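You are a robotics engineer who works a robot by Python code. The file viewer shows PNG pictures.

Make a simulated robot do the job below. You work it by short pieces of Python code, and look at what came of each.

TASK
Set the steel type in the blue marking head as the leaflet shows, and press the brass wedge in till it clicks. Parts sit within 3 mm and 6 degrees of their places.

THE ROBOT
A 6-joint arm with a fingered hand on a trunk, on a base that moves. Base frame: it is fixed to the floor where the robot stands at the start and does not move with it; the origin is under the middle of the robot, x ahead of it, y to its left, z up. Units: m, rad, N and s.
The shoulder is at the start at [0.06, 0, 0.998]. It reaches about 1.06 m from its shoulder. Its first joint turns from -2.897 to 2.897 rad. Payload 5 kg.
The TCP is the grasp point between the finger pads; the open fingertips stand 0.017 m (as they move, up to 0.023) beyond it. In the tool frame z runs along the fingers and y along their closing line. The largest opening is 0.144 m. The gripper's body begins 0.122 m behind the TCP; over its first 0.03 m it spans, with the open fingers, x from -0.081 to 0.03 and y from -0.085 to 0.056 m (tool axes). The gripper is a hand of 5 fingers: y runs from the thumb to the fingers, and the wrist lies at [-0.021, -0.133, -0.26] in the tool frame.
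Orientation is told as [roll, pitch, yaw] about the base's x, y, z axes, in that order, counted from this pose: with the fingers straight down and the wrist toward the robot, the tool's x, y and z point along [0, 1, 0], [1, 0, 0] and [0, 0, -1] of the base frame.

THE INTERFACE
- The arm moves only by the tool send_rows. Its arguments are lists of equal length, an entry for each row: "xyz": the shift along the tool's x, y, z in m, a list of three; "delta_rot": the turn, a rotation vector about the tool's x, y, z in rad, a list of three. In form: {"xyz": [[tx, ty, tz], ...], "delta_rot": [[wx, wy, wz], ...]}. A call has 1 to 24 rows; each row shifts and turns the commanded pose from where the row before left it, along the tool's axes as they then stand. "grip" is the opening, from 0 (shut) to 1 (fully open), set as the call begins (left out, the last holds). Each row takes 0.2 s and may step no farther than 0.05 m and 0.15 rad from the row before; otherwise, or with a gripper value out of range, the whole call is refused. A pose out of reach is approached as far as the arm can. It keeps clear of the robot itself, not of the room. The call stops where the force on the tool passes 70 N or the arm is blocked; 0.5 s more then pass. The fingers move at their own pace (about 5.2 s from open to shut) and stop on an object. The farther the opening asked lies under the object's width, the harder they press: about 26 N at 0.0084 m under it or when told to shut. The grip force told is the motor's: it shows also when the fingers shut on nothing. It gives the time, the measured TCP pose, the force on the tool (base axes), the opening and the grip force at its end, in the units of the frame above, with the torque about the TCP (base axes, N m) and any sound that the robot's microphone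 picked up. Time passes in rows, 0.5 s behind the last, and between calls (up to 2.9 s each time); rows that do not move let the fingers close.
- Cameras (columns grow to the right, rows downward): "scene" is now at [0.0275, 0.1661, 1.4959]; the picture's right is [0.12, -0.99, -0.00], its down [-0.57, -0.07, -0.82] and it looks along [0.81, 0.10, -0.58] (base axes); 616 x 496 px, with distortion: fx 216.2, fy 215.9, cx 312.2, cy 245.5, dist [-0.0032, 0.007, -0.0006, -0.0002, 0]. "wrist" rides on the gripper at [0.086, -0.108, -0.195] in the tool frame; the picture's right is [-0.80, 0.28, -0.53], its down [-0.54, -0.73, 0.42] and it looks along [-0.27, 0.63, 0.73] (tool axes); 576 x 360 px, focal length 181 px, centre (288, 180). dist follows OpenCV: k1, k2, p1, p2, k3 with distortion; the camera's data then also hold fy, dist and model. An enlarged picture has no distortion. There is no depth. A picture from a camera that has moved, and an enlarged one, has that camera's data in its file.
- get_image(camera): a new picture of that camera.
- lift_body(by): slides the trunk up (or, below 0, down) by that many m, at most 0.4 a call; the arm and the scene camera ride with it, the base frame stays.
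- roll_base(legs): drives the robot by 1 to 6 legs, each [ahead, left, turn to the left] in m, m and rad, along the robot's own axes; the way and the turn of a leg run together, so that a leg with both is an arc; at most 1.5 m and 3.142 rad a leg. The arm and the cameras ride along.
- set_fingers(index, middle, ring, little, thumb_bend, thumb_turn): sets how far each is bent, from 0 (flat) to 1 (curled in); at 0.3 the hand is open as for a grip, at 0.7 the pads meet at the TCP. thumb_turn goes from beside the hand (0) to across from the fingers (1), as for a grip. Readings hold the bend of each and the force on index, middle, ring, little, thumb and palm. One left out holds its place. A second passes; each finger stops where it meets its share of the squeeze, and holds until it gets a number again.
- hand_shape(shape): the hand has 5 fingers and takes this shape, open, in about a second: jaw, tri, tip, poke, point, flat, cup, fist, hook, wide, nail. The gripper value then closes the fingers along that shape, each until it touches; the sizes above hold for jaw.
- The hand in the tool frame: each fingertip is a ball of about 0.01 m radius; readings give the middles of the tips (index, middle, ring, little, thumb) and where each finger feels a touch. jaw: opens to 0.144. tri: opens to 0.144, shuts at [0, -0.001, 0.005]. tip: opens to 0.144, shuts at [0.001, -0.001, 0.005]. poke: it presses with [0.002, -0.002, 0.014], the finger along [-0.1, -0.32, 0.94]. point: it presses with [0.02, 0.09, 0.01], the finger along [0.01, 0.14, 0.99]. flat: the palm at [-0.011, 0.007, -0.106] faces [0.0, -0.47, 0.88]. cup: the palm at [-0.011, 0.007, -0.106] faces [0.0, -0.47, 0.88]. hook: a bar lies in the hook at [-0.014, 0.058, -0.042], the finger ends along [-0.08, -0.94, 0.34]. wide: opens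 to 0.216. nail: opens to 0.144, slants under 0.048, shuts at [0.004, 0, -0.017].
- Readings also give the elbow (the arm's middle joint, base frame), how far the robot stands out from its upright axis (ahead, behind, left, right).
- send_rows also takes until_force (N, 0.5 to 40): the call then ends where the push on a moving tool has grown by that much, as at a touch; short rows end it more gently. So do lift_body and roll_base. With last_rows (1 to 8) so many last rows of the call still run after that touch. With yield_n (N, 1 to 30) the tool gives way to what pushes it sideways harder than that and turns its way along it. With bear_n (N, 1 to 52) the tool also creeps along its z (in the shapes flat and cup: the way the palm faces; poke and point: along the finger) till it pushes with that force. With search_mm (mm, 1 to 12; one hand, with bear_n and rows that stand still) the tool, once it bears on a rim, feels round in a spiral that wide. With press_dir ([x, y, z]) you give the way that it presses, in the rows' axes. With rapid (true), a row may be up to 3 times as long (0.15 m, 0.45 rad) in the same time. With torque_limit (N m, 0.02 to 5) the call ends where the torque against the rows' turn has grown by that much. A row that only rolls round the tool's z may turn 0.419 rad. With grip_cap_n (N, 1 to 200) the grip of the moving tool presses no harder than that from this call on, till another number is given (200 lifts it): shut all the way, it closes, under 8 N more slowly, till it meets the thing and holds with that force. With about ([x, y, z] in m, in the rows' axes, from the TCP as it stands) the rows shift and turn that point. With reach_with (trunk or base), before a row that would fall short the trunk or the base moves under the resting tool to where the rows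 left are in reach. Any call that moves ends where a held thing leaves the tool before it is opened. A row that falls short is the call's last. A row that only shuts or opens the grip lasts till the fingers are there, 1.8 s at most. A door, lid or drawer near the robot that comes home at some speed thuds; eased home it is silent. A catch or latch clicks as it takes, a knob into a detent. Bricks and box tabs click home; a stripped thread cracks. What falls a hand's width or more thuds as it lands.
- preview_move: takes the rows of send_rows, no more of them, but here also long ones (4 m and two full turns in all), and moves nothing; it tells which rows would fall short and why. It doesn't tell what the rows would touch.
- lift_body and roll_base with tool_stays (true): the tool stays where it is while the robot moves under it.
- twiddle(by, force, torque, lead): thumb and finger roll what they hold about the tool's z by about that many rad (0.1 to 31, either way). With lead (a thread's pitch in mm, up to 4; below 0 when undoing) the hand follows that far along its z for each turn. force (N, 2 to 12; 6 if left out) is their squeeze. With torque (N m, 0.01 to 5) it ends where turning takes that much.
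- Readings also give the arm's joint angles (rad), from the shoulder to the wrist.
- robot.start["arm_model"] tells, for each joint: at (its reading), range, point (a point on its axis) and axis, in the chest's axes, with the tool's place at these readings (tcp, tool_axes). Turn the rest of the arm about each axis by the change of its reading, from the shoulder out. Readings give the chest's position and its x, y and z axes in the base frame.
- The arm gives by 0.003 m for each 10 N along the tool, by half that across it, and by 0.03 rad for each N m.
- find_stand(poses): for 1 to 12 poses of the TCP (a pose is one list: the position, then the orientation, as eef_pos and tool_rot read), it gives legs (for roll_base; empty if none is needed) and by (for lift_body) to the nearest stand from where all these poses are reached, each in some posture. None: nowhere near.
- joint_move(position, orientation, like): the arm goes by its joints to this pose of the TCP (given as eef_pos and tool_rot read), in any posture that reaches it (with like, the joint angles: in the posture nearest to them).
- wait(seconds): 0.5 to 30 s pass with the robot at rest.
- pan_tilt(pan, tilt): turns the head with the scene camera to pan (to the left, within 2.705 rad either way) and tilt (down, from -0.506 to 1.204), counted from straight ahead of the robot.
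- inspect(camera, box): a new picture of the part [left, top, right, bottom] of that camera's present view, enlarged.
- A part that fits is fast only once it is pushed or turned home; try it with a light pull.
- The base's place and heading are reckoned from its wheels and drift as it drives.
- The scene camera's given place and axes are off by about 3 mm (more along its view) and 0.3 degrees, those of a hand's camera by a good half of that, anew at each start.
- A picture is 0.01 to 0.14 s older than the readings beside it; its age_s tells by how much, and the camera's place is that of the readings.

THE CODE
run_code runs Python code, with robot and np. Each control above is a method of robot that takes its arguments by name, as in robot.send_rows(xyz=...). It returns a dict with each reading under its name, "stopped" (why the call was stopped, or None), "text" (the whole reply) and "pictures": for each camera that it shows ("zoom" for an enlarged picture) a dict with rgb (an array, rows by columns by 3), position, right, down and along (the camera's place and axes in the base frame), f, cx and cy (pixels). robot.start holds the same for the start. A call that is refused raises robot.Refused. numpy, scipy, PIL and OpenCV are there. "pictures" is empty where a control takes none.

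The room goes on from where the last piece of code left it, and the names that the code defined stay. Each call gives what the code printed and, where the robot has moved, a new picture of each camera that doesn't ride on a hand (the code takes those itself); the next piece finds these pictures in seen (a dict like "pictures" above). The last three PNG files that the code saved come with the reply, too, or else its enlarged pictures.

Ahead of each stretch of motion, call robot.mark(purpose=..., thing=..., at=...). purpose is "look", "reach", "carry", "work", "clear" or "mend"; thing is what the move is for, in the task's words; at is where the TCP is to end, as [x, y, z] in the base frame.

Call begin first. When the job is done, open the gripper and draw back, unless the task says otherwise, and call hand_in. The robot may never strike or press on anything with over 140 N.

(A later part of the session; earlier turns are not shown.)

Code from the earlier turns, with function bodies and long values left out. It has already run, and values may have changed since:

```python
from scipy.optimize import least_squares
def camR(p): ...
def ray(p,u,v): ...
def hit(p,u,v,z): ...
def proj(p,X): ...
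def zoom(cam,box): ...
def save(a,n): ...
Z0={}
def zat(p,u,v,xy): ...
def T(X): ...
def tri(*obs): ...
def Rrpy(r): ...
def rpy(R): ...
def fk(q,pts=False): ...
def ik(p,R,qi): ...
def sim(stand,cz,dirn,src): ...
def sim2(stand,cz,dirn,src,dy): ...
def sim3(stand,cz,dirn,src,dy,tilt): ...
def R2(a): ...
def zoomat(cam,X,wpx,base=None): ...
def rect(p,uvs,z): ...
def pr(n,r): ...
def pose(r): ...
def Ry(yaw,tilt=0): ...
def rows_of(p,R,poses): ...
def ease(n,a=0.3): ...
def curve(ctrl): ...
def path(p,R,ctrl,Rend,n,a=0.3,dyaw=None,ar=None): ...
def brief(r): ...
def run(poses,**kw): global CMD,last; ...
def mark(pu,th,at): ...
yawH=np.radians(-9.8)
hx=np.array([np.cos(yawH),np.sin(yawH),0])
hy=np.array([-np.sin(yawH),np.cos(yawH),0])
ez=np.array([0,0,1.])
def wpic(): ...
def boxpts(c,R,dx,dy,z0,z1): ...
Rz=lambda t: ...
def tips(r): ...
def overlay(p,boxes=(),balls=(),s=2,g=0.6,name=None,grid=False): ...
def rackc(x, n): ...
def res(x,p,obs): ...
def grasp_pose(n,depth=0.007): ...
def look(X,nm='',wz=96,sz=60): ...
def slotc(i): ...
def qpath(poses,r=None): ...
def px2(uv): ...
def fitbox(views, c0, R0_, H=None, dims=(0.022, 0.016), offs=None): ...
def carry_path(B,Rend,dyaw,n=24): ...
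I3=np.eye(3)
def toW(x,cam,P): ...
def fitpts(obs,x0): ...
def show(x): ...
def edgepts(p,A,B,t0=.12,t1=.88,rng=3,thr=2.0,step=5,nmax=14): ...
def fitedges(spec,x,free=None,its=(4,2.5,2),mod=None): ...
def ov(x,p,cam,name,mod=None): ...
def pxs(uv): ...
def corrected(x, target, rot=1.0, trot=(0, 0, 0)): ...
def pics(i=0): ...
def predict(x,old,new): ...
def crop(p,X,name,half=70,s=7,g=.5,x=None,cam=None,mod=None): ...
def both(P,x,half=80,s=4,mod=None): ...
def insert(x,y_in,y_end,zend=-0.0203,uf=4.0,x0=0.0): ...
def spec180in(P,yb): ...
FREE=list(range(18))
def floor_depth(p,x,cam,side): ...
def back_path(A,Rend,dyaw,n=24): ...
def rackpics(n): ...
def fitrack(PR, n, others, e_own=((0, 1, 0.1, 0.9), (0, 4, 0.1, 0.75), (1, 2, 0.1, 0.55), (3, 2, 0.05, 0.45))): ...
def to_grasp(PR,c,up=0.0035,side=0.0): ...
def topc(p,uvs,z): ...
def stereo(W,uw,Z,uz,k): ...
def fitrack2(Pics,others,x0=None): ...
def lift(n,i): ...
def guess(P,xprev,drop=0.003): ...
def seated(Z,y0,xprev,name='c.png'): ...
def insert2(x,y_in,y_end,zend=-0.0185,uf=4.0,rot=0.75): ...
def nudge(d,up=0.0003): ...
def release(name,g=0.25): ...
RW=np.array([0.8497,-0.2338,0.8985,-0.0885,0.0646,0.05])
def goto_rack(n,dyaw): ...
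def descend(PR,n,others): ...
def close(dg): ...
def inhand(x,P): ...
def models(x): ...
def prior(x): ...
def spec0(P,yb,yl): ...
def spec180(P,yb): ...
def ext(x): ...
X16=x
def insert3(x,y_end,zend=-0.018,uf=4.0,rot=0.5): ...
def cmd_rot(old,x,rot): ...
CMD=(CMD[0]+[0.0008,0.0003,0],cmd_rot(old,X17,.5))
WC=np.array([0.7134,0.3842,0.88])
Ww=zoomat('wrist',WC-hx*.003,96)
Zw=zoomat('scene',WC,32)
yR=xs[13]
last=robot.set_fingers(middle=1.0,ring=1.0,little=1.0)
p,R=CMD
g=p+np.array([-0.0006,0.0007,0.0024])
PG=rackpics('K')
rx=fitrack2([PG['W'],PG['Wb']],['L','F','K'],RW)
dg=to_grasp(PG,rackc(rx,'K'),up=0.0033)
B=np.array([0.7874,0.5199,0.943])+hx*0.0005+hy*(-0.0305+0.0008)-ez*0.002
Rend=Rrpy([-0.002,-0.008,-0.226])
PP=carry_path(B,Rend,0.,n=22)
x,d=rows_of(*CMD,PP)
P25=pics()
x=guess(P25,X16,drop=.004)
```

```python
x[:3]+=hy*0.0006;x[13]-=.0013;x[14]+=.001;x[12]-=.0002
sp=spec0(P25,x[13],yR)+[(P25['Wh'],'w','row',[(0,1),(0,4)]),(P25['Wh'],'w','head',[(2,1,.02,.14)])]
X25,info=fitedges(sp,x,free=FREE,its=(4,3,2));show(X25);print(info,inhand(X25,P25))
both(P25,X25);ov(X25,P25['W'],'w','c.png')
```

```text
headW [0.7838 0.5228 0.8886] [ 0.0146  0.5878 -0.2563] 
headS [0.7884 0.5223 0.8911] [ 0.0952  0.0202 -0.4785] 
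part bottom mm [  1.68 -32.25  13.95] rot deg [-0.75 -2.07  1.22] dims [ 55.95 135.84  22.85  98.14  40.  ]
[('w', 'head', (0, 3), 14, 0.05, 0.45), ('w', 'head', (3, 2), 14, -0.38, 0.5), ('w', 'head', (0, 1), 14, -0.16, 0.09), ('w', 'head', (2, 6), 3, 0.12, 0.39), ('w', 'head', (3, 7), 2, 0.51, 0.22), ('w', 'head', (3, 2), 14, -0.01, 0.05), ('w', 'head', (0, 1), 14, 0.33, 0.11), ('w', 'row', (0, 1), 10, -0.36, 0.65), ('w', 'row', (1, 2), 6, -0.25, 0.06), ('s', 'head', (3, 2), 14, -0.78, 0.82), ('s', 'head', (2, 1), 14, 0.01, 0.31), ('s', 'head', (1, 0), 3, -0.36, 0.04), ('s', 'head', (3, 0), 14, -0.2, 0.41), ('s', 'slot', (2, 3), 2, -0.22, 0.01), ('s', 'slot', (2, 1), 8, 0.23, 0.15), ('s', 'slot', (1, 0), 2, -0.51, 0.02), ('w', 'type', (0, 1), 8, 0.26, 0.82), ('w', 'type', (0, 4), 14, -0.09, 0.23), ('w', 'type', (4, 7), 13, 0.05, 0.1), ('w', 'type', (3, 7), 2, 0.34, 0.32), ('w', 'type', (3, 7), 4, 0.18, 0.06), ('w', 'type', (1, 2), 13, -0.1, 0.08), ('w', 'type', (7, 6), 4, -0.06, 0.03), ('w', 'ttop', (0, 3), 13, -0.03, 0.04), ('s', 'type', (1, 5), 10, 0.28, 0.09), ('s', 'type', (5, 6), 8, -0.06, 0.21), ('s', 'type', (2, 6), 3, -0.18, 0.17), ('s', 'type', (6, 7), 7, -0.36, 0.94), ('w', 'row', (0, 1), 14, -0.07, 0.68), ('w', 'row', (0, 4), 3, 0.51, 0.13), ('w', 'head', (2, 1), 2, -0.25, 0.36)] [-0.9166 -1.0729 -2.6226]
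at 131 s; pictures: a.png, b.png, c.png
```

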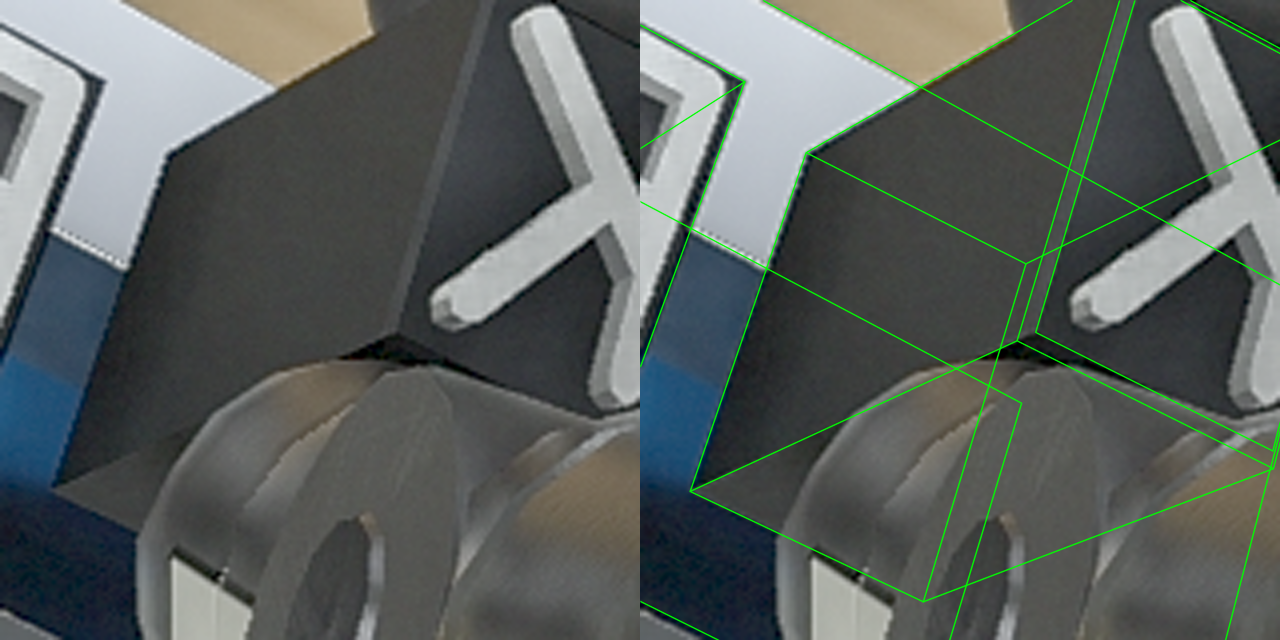

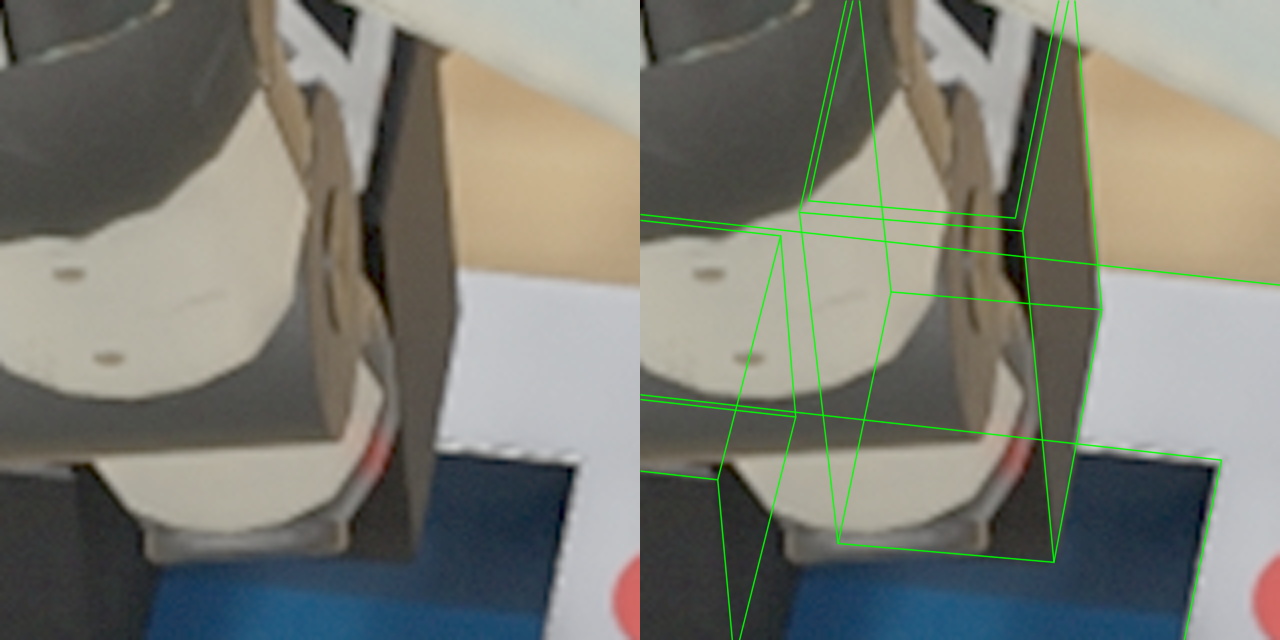

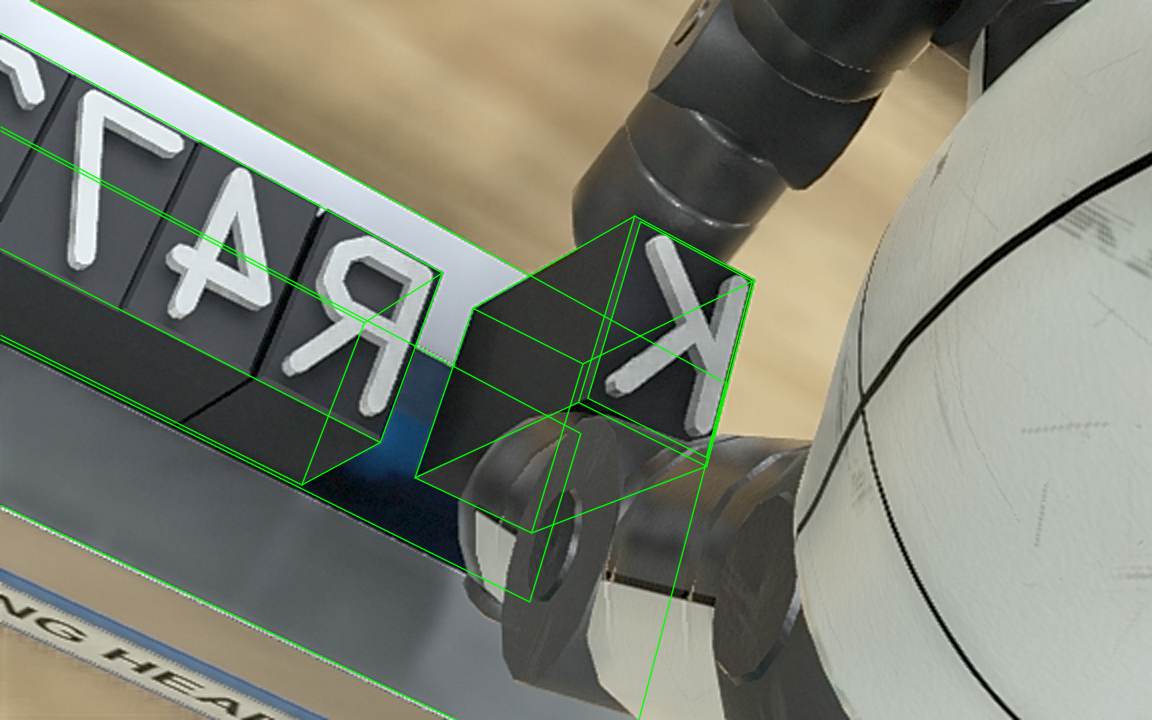

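```python
old=CMD;pt,Rt=corrected(X25,[0,yR-.016-.0022,.003],rot=.8)
run(path(*CMD,[pt+ez*0.005,pt],Rt,5))
P26=pics();x=predict(X25,old,CMD)
def carry_inhand(x,P,xo,Po):
    # keep the part where it was in the wrist camera's frame; shift the head instead
    x=x.copy();b=toW(xo,'w',xo[12:15])[0];b=P['W']['position']+camR(P['W'])@camR(Po['W']).T@(b-Po['W']['position'])
    x[:3]+=b-toW(x,'w',x[12:15])[0];return x
x=carry_inhand(x,P26,X25,P25)
sp=spec0(P26,x[13],yR)+[(P26['Wh'],'w','row',[(0,1),(0,4)]),(P26['Wh'],'w','head',[(2,1,.02,.14)])]
X26,info=fitedges(sp,x,free=FREE,its=(5,3,2));show(X26);print(info,inhand(X26,P26))
both(P26,X26);ov(X26,P26['W'],'w','c.png')
```

```text
t 132.4 stopped None pos [0.7821, 0.4977, 0.9299] rot [0.006, 0.024, -0.243] F [-1.2, 0.1, -1.2] w 0.0169 ff [11.2, 0.1, 0.0, 0.1, 11.2, 0.0] 
 tips [0.0002, 0.0172, 0.006] [-0.0007, -0.021, 0.0044] q [-0.777, -0.094, 0.0, 2.161, -0.916, 0.876, 1.054] chest [0.2773, 0.2976, 0.9984]
   touch [[-0.0009, 0.0106, 0.0061], None, None, None, [0.0004, -0.0116, 0.0037]]
   joints allow a turn about the tool's z of [3.142, -0.349]
 cmd [0.7832 0.496  0.93  ] [ 0.0066  0.0215 -0.2429]
headW [0.7839 0.5221 0.8873] [ 0.0094  0.0076 -0.2532] 
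headS [0.7882 0.5224 0.8912] [ 0.0201  0.0431 -0.4213] 
part bottom mm [  0.42 -25.04   2.91] rot deg [0.72 0.15 0.05] dims [ 55.95 135.84  22.85  98.14  40.  ]
[('w', 'head', (0, 3), 14, -0.25, 0.58), ('w', 'head', (3, 2), 14, -0.24, 0.56), ('w', 'head', (0, 1), 14, -0.27, 0.07), ('w', 'head', (2, 6), 2, -1.26, 0.04), ('w', 'head', (3, 7), 2, 1.02, 0.17), ('w', 'head', (3, 2), 14, 0.23, 0.09), ('w', 'head', (0, 1), 14, 0.05, 0.04), ('w', 'row', (0, 1), 13, -0.29, 1.38), ('w', 'row', (1, 2), 6, 0.28, 0.09), ('s', 'head', (3, 2), 14, -1.16, 0.87), ('s', 'head', (2, 1), 14, 0.03, 0.29), ('s', 'head', (1, 0), 6, -0.25, 0.1), ('s', 'head', (3, 0), 14, -0.22, 0.48), ('s', 'slot', (2, 3), 5, -0.03, 0.06), ('s', 'slot', (2, 1), 8, 0.35, 0.16), ('s', 'slot', (1, 0), 3, -0.29, 0.07), ('w', 'type', (0, 1), 7, -0.36, 0.76), ('w', 'type', (0, 4), 9, -0.8, 0.33), ('w', 'type', (4, 7), 1, 0.3, 0.0), ('w', 'type', (3, 7), 2, 0.06, 0.29), ('w', 'type', (3, 7), 4, 0.23, 0.78), ('w', 'type', (1, 2), 13, 0.59, 0.4), ('w', 'type', (7, 6), 4, -0.32, 0.07), ('w', 'ttop', (0, 3), 10, -0.54, 0.13), ('s', 'type', (1, 5), 10, 0.65, 0.36), ('s', 'type', (5, 6), 9, -0.32, 0.09), ('s', 'type', (2, 6), 3, 0.32, 0.2), ('s', 'type', (6, 7), 6, -0.27, 0.95), ('w', 'row', (0, 1), 14, -0.22, 0.83), ('w', 'row', (0, 4), 3, -0.05, 0.18), ('w', 'head', (2, 1), 2, -0.13, 1.27)] [-0.399  -1.6845 -4.3214]
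at 132 s; pictures: scene, a.png, b.png, c.png
```

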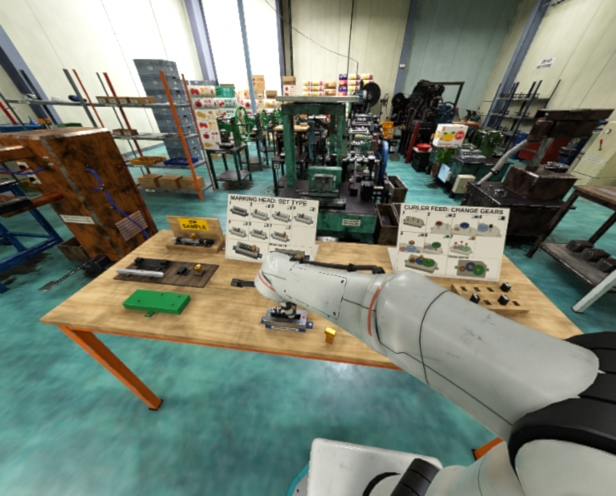

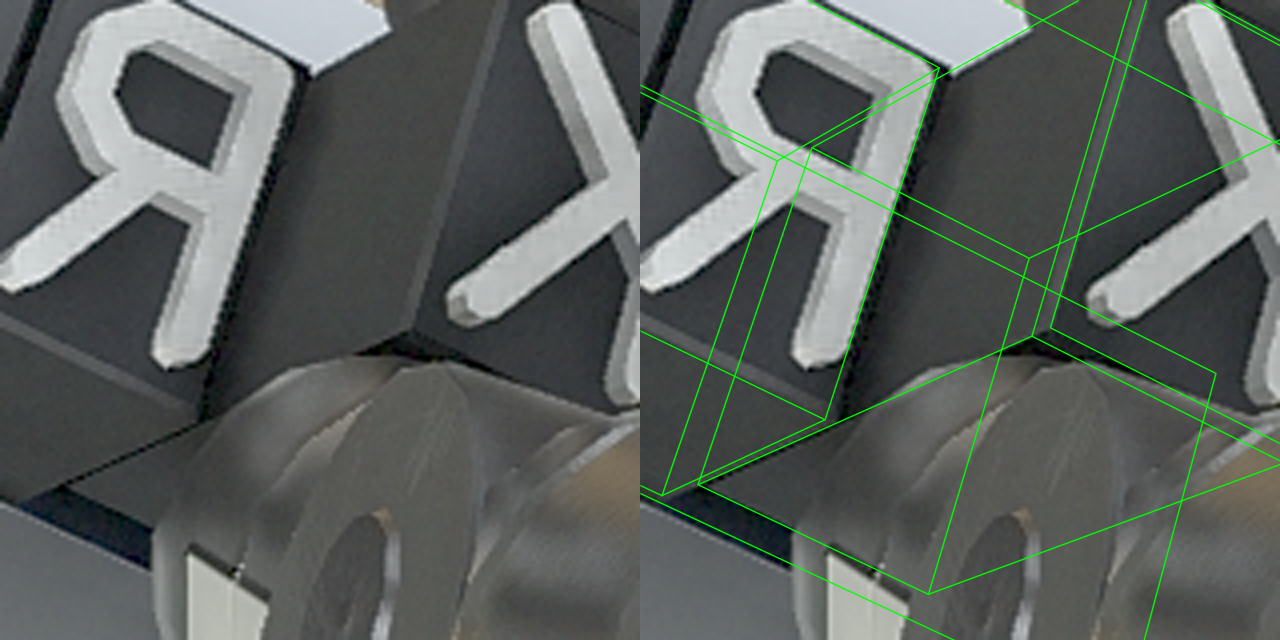

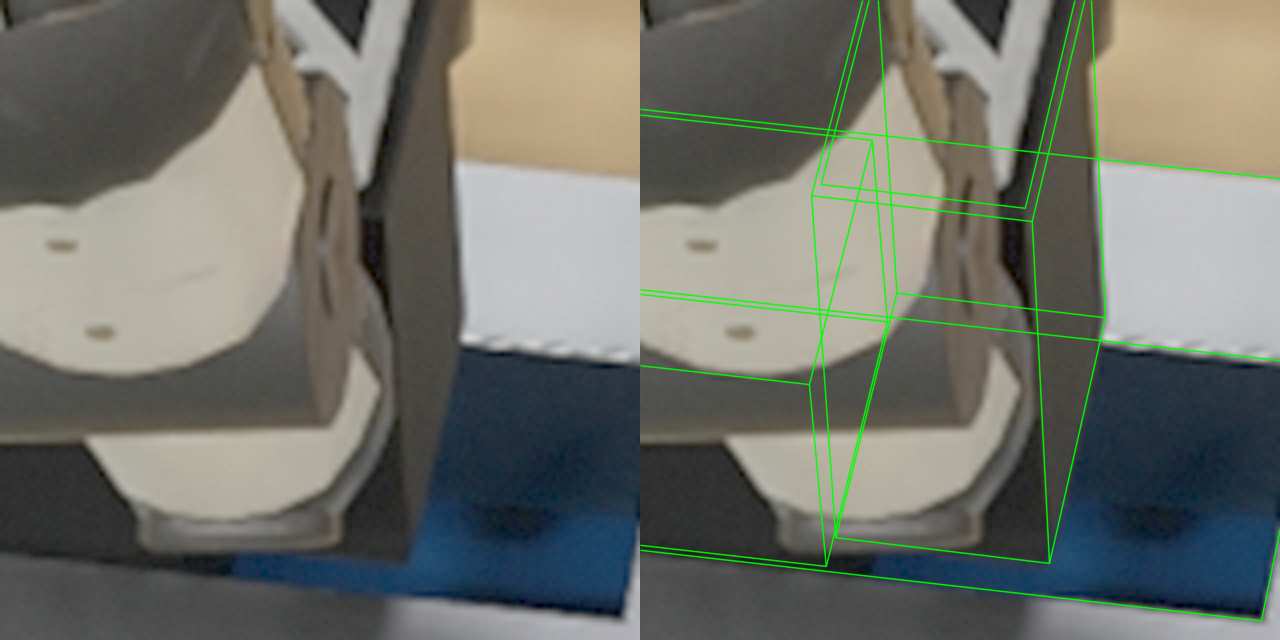

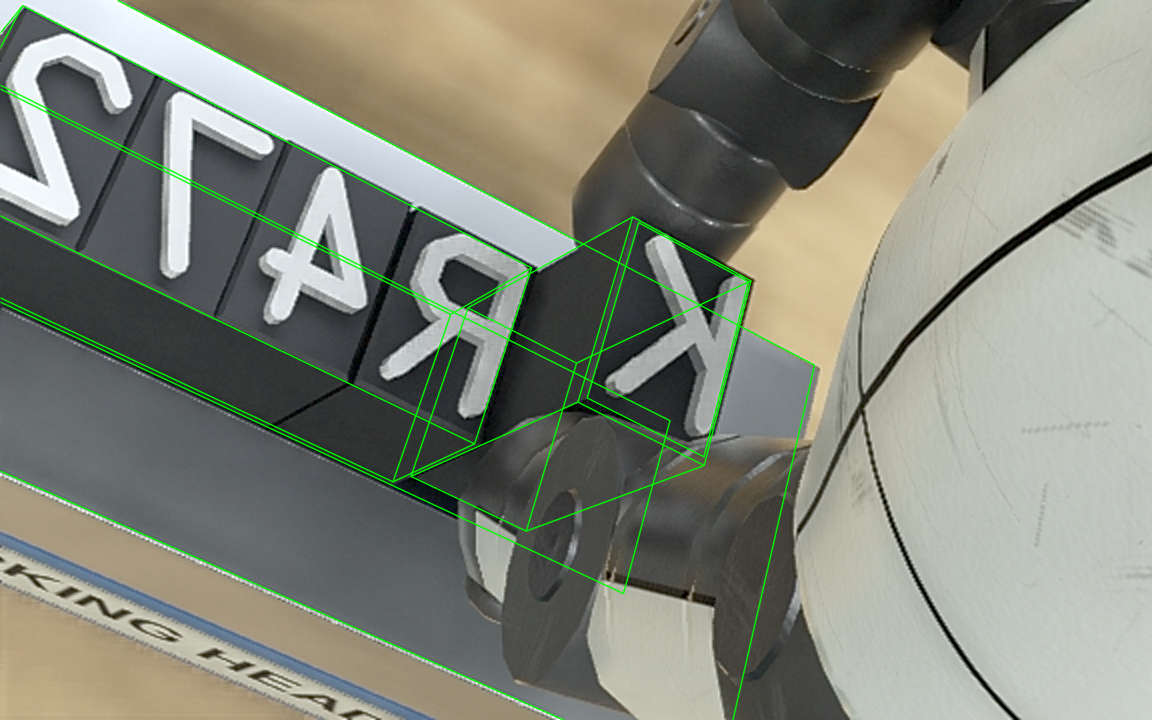

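```python
def specK(P,yb,bottom=True):
    sp=[(P['Wh'],'w','head',[(0,3),(3,2,.05,.85),(0,1,.03,.6),(2,6),(3,7)]),(P['W'],'w','head',[(3,2,.05,.8),(0,1,.03,.7)]),
    (P['W'],'w','row',[(2,6,.15,.9)]),(P['W'],'w','slot',[(3,2,.1,.78)]),
    (P['Zh'],'s','head',[(3,2,.05,.2),(3,2,.8,.97),(2,1,.05,.8),(1,0,.03,.16),(3,0)]),(P['Zh'],'s','slot',[(2,3,.02,.13),(2,1),(1,0,.02,.12)]),
    (P['W'],'w','type',[(0,1),(0,4,.1,.55),(3,7,.05,.25),(1,2,.15,.9),(7,6,.08,.4)]+([(4,7),(3,7,.72,.95),(0,4,.55,.9)] if bottom else [])),(P['W'],'w','ttop',[(0,3)]),
    (P['Z'],'s','type',[(1,5,.3,.9),(5,6),(2,6,.3,.9),(6,7,.05,.25)])]
    return sp
x=X26.copy();x[:3]-=hy*.0005;x[2]+=.0005
sp=specK(P26,x[13],False)+[(P26['W'],'w','head',[(1,2,.02,.16)])]
X26,info=fitedges(sp,x,free=FREE,its=(4,3,2));show(X26);print(info,inhand(X26,P26))
X25b,info=fitedges(specK(P25,x[13]),X25,free=FREE,its=(3,2));show(X25b);print(inhand(X25b,P25))
both(P26,X26);ov(X26,P26['W'],'w','c.png')
```

```text
headW [0.7835 0.5219 0.8881] [-0.1629  0.0537 -0.32  ] 
headS [0.7876 0.5224 0.8915] [-0.013   0.0165 -0.1574] 
part bottom mm [  0.65 -25.09   2.63] rot deg [-0.04 -0.16 -0.42] dims [ 55.95 135.84  22.85  98.14  40.  ]
[('w', 'head', (0, 3), 14, 0.25, 0.56), ('w', 'head', (3, 2), 14, -0.49, 0.58), ('w', 'head', (0, 1), 14, -0.18, 0.09), ('w', 'head', (2, 6), 3, -0.14, 0.51), ('w', 'head', (3, 7), 2, 1.56, 0.2), ('w', 'head', (3, 2), 14, -0.41, 0.15), ('w', 'head', (0, 1), 14, 0.19, 0.08), ('w', 'row', (2, 6), 6, 0.25, 0.13), ('w', 'slot', (3, 2), 14, 1.42, 0.05), ('s', 'head', (3, 2), 12, 0.07, 0.22), ('s', 'head', (3, 2), 13, -0.05, 0.21), ('s', 'head', (2, 1), 14, -0.03, 0.12), ('s', 'head', (1, 0), 9, -0.09, 0.08), ('s', 'head', (3, 0), 14, -0.13, 0.46), ('s', 'slot', (2, 3), 6, 0.32, 0.08), ('s', 'slot', (2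, 1), 8, 0.36, 0.08), ('s', 'slot', (1, 0), 5, -0.21, 0.18), ('w', 'type', (0, 1), 6, -0.82, 0.8), ('w', 'type', (0, 4), 8, -0.35, 0.09), ('w', 'type', (3, 7), 3, -0.11, 1.12), ('w', 'type', (1, 2), 13, 0.58, 0.28), ('w', 'type', (7, 6), 3, -0.07, 0.09), ('w', 'ttop', (0, 3), 13, -1.31, 1.4), ('s', 'type', (1, 5), 10, 0.09, 0.1), ('s', 'type', (5, 6), 9, -0.13, 0.11), ('s', 'type', (2, 6), 9, 0.5, 0.79), ('s', 'type', (6, 7), 2, 0.08, 0.01), ('w', 'head', (1, 2), 6, -0.68, 0.07)] [-0.6584 -1.2445 -3.7499]
headW [0.7839 0.5228 0.8881] [ 0.0309  0.2532 -0.2478] 
headS [0.7877 0.5224 0.8914] [-0.0072  0.0019 -0.1588] 
part bottom mm [  1.64 -32.35  14.32] rot deg [-0.75 -1.54  1.03] dims [ 55.95 135.84  22.85  98.14  40.  ]
[-0.7696 -1.1685 -2.769 ]
at 132 s; pictures: a.png, b.png, c.png
```

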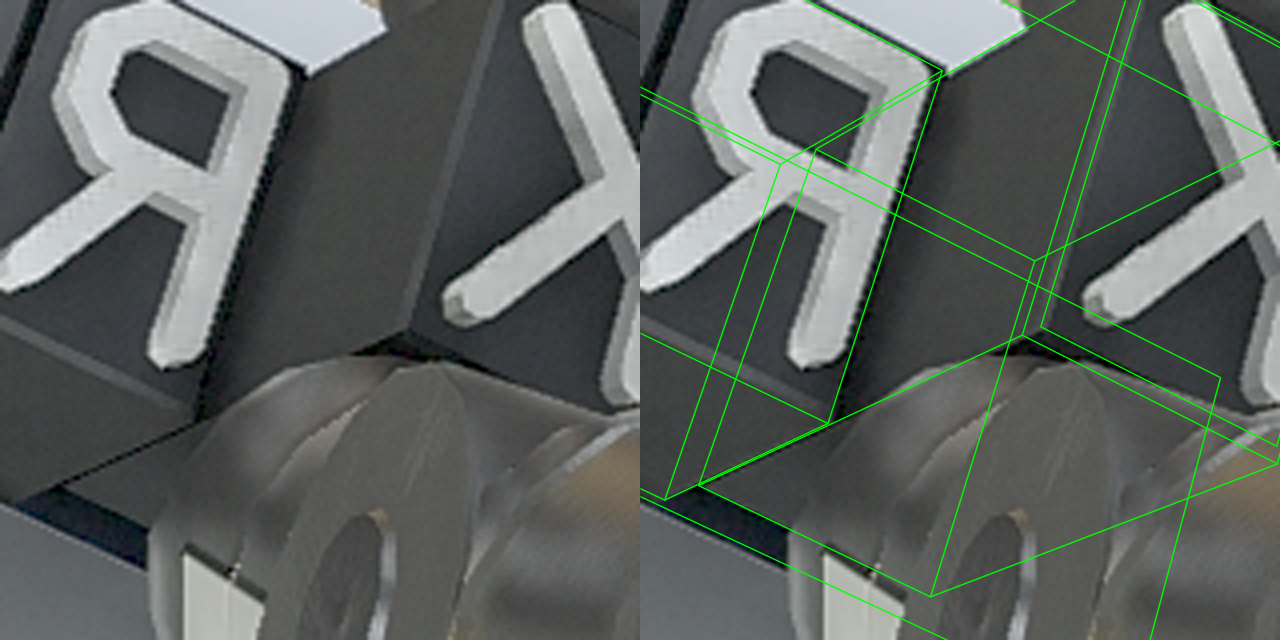

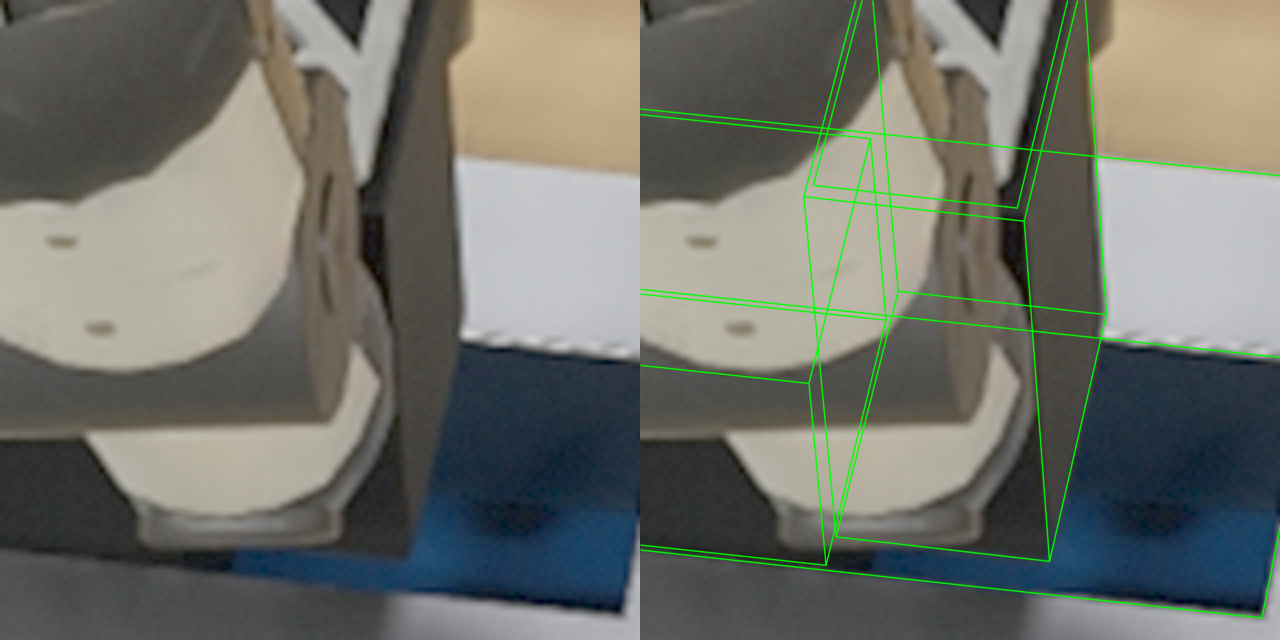

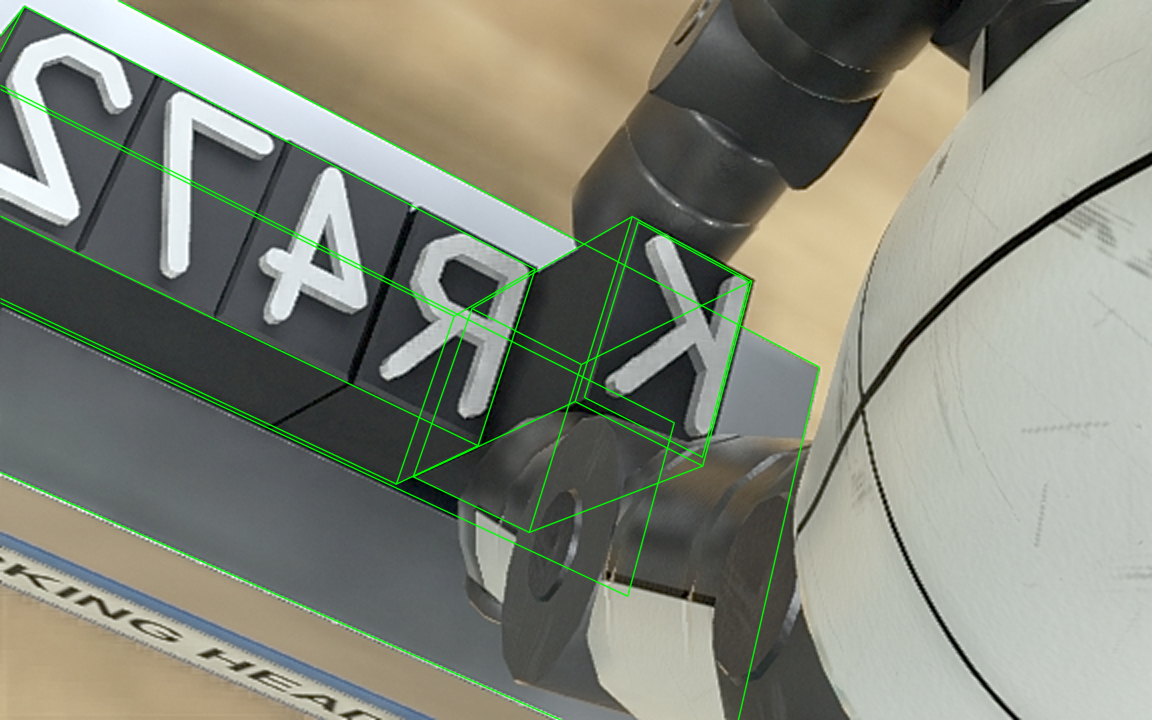

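```python
old=CMD
X26[12]=0.0005;X26[13]=-.0253
insert3(X26,-0.0229,zend=-0.0175,uf=5.0,rot=0.3)
P27=pics()
overlay(P27['W'],name='a.png');overlay(P27['Zh'],name='b.png');
```

```text
t 134.7 stopped None pos [0.7833, 0.4985, 0.9105] rot [0.007, 0.023, -0.244] F [1.3, 0.0, 1.8] w 0.017 ff [14.0, 0.1, 0.0, 0.0, 11.3, 0.0] 
 tips [0.0002, 0.0172, 0.006] [-0.0007, -0.021, 0.0044] q [-0.78, -0.068, 0.0, 2.187, -0.942, 0.831, 1.121] chest [0.2772, 0.2976, 0.9984]
   touch [[0.001, 0.012, 0.0087], None, None, None, [0.0002, -0.0121, 0.0045]]
   joints allow a turn about the tool's z of [3.142, -0.349]
 cmd [0.7831 0.4985 0.9099] [ 0.0067  0.0224 -0.2408]
at 135 s; pictures: scene, a.png, b.png
```

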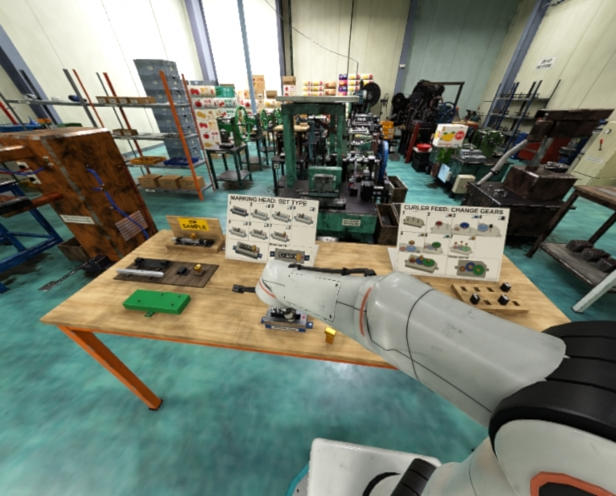

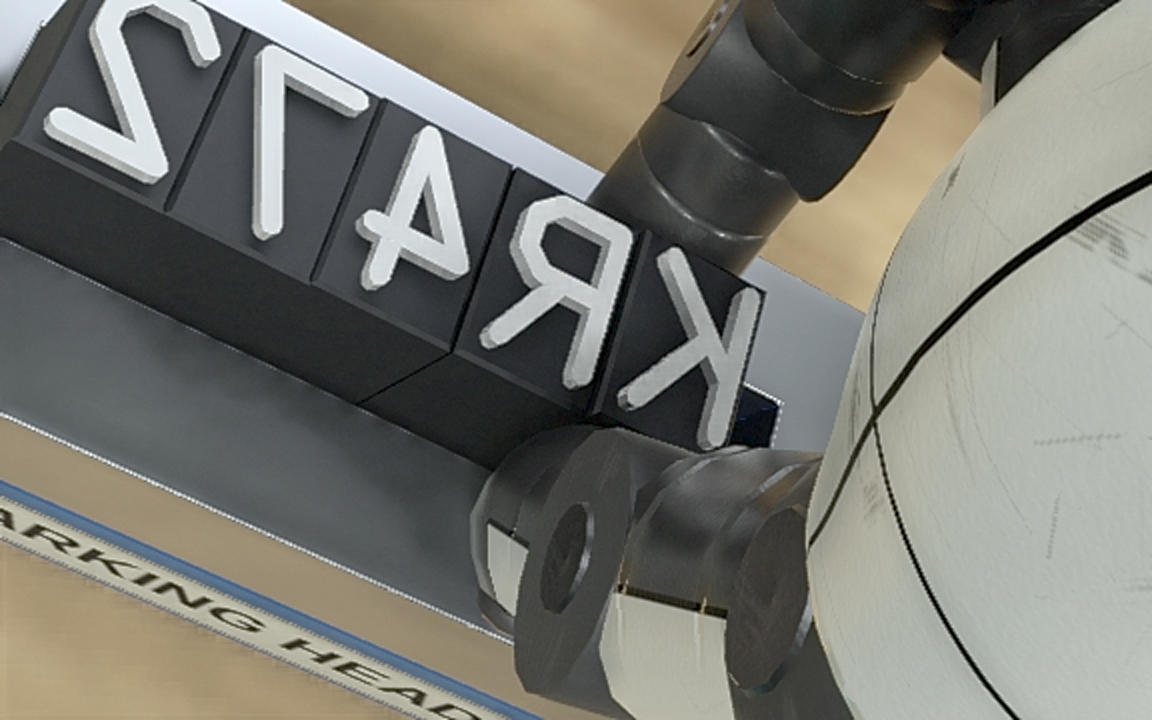

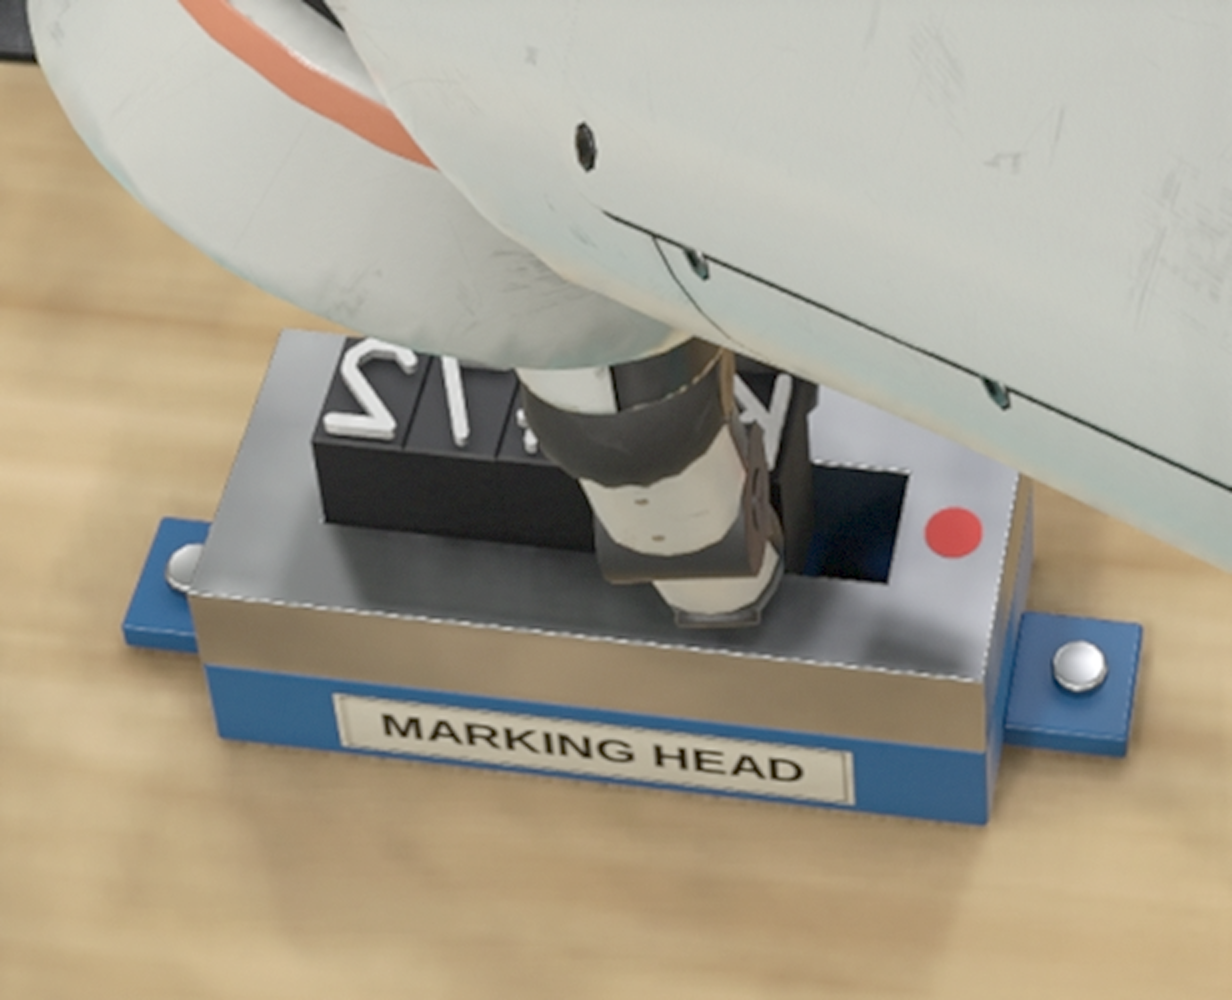

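```python
def wedge_local(d):
    # d: ring z, head bottom z, body top z, body bottom z, head tx, head ty, body tx, body ty, chamfer, body bottom tx, ty ; z from the top face
    Z=np.zeros(3)
    return {'top':boxpts(Z,I3,d[4]-2*d[8],d[5]-2*d[8],0,0)[:4],'cap':boxpts(Z,I3,d[4],d[5],d[0],d[1]),
            'body':np.r_[boxpts(Z,I3,d[6],d[7],d[2],0)[:4],boxpts(Z,I3,d[9],d[10],d[3],0)[:4]]}
oZ={'top':{0:(524,213),1:(794,336),2:(744,436),3:(471,315)},'cap':{0:(512,201),1:(821,339),2:(754,476),3:(442,332),7:(437,412),6:(748,555),5:(815,416)},'body':{3:(487,444),2:(697,542),7:(469,688),6:(675,786),5:(738,650)}}
oW={'top':{1:(479,147),2:(571,106),3:(747,287),0:(657,333)},'cap':{1:(446,149),2:(569,95),3:(766,300),0:(652,361),5:(434,215),4:(631,417),7:(743,355)},'body':{1:(464,254),0:(599,391),5:(428,423),4:(552,546),7:(653,485)}}
def f(y):
    m=wedge_local(y[7:]);out=[]
    for p,o,c in ((Zw,oZ,y[:3]),(Ww,oW,y[3:6])):
        for k,v in o.items(): out.append((proj(p,c+m[k][list(v)]@Rz(y[6]).T)-px2(list(v.values()))).ravel())
    return np.r_[np.concatenate(out),(y[3:6]-y[:3]-[-.0038,0.0003,-.001])/.001]
s=least_squares(f,np.r_[.7134,.3842,.91,.71,.3842,.909,np.radians(-30),-.002,-.014,-.014,-.056,.016,.032,.017,.022,.002,.017,.022],x_scale=1e-3)
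print(s.x[:6],np.degrees(s.x[6]),(s.x[7:]*1e3).round(2),np.std(s.fun));WFIT=s.x
m=wedge_local(s.x[7:])
overlay(Ww,[s.x[3:6]+v@Rz(s.x[6]).T for v in m.values()],name='a.png');overlay(Zw,[s.x[:3]+v@Rz(s.x[6]).T for v in m.values()],name='b.png')
crop(Z0['head'],s.x[:3]-ez*.035,'c.png',half=90,s=5,g=.7);
```

```text
[0.7127 0.3842 0.9109 0.7092 0.3838 0.9104] -30.09702148867479 [ -1.82 -14.7  -16.22 -57.89  15.98  31.97  16.05  21.73   2.02  15.95  22.08] 0.5745140031745675
at 135 s; pictures: a.png, b.png, c.png
```

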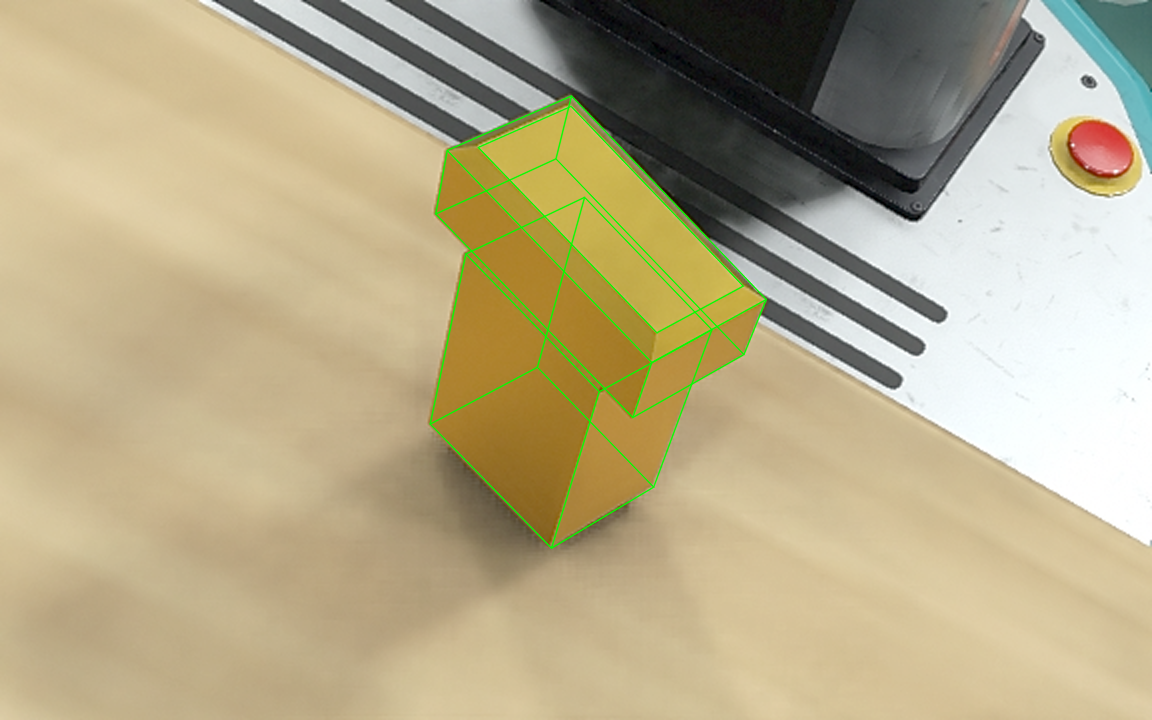

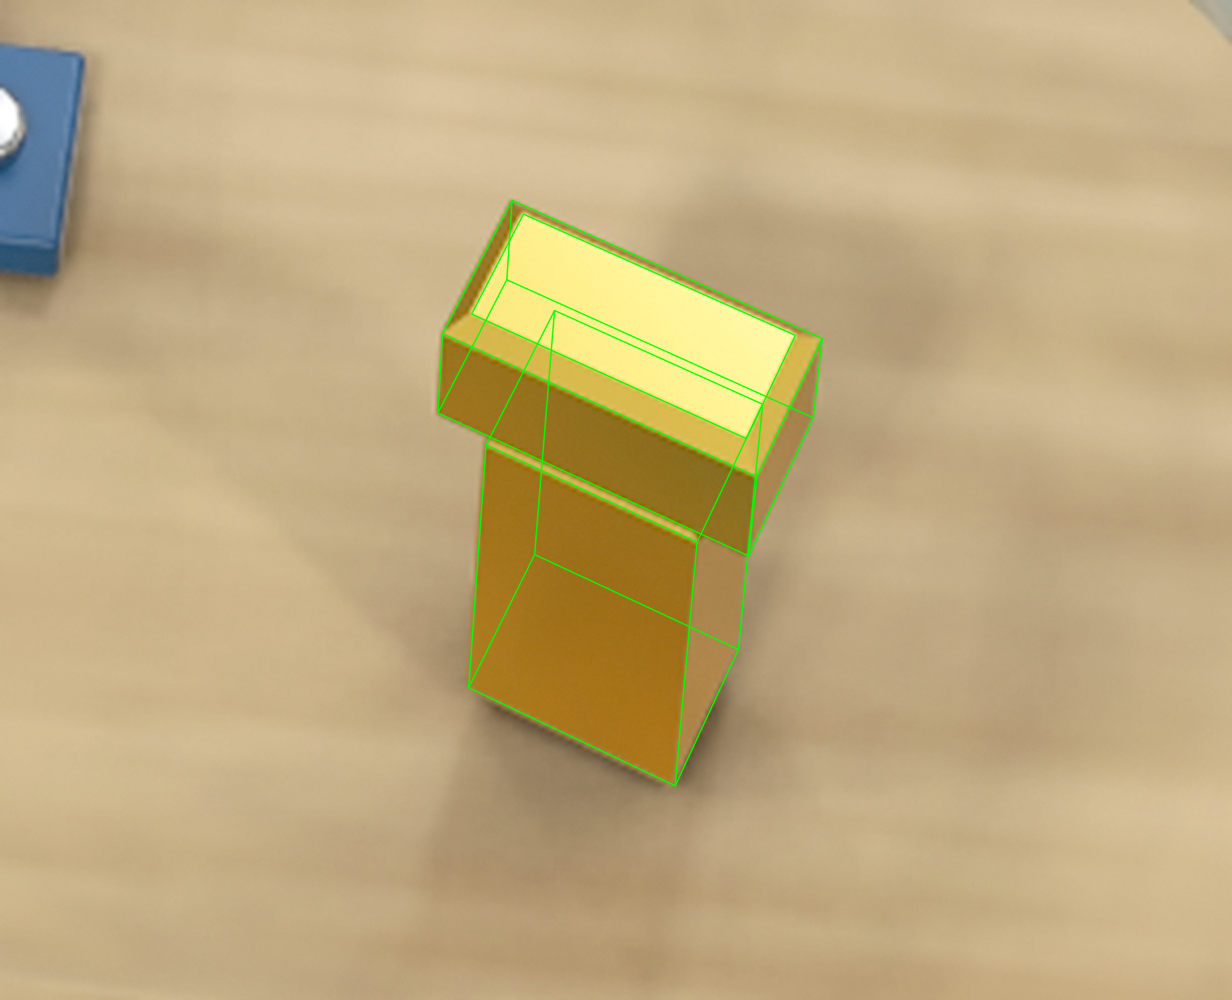

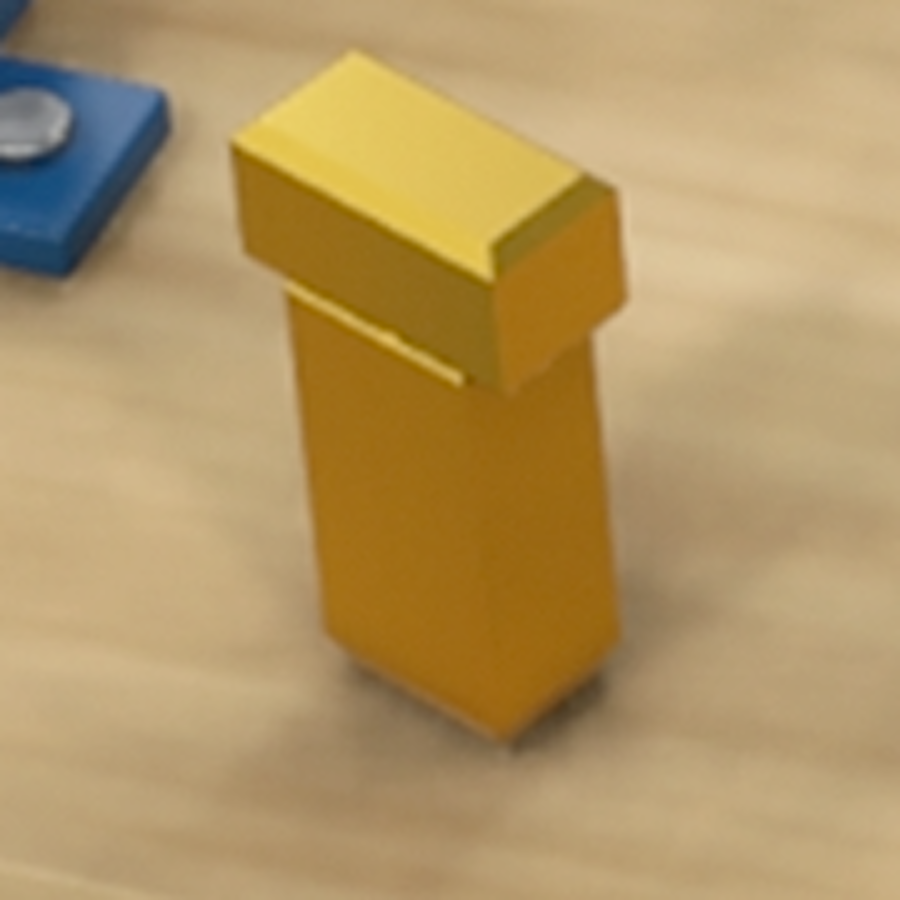

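```python
RELK=CMD
yawW=WFIT[6]+np.pi/2
Rw=Ry(yawW-np.radians(2.5))
A=np.array([0.7092,0.3835,0.948])+Rw[:,1]*0.0025+[0.001,0,0]
p,R=CMD
PP=path(p+ez*0.035,R,[p+ez*0.045-hy*0.03,A+ez*0.012+hy*.02,A],Rw,14,dyaw=yawW-yawH)
Q=qpath(PP+[(A-ez*0.042,Rw)]);print(Q.min(0),Q.max(0))
x,d=rows_of(*CMD,[(p+ez*0.035,R)]+PP+[(A-ez*0.042,Rw)]);print(np.linalg.norm(d,axis=1).max())
t=robot.preview_move(xyz=x,delta_rot=d)['text'];print(t)
assert t.startswith('every row is in reach')
release('steel type K',g=0.36)
P28=pics();overlay(P28['Wh'],name='a.png')
mark('reach','brass wedge',A-ez*0.042)
run(PP);print(last['fingertips'])
W29=zoomat('wrist',WC+ez*0.02,96);Z29=zoomat('scene',WC+ez*0.03,48)
wm=lambda c,R:[c+v@R.T for v in wedge_local(WD).values()]
WD=np.array([-.002,-.0148,-.0162,-.058,.016,.032,.016,.022,.002,.016,.022])
overlay(W29,wm(WFIT[3:6],Rz(WFIT[6])),name='b.png');overlay(Z29,name='c.png',g=.8);
```

```text
[-0.7691 -0.365   0.      2.1444 -0.8908  0.6106 -1.8389  0.    ] [-0.0923 -0.1171  0.      2.3711  0.5299  1.0906  0.9895  0.    ]
0.12670611195596646
every row is in reach
fingertips at the last pose, as now bent (base frame): [[0.719, 0.402, 0.9], [0.719, 0.378, 0.989], [0.737, 0.363, 0.999], [0.751, 0.352, 1.007], [0.7, 0.369, 0.902]]
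t 137.5 stopped None pos [0.7817, 0.4993, 0.9445] rot [0.007, 0.024, -0.245] F [-0.1, 0.7, -0.5] w 0.0527 ff [0.0, 0.0, 0.0, 0.0, 0.1, 0.1] 
 tips [-0.0001, 0.0358, 0.0059] [-0.0001, -0.0367, 0.0045] q [-0.78, -0.11, 0.0, 2.136, -0.904, 0.916, 1.012] chest [0.2772, 0.2975, 0.9984]
   joints allow a turn about the tool's z of [3.316, -0.524]
 cmd [0.7831 0.4985 0.9449] [ 0.0067  0.0224 -0.2408]
t 140.8 stopped None pos [0.7087, 0.3863, 0.9478] rot [0.0, 0.001, 1.004] F [-0.4, 0.1, -0.5] w 0.0527 ff [0.0, 0.0, 0.0, 0.0, 0.1, 0.1] 
 tips [-0.0001, 0.0358, 0.0059] [-0.0001, -0.0367, 0.0045] q [-0.096, -0.298, 0.0, 2.309, 0.429, 1.089, -1.759] chest [0.2771, 0.2971, 0.9984]
   joints allow a turn about the tool's z of [0.524, -1.222]
 cmd [0.7115 0.3856 0.948 ] [0.     0.     1.0019]
[[-0.0001, 0.0358, 0.0059], [-0.0119, -0.0055, -0.0684], [-0.0353, -0.0102, -0.0786], [-0.0533, -0.0117, -0.0868], [-0.0001, -0.0367, 0.0045]]
at 141 s; pictures: scene, a.png, b.png, c.png
```

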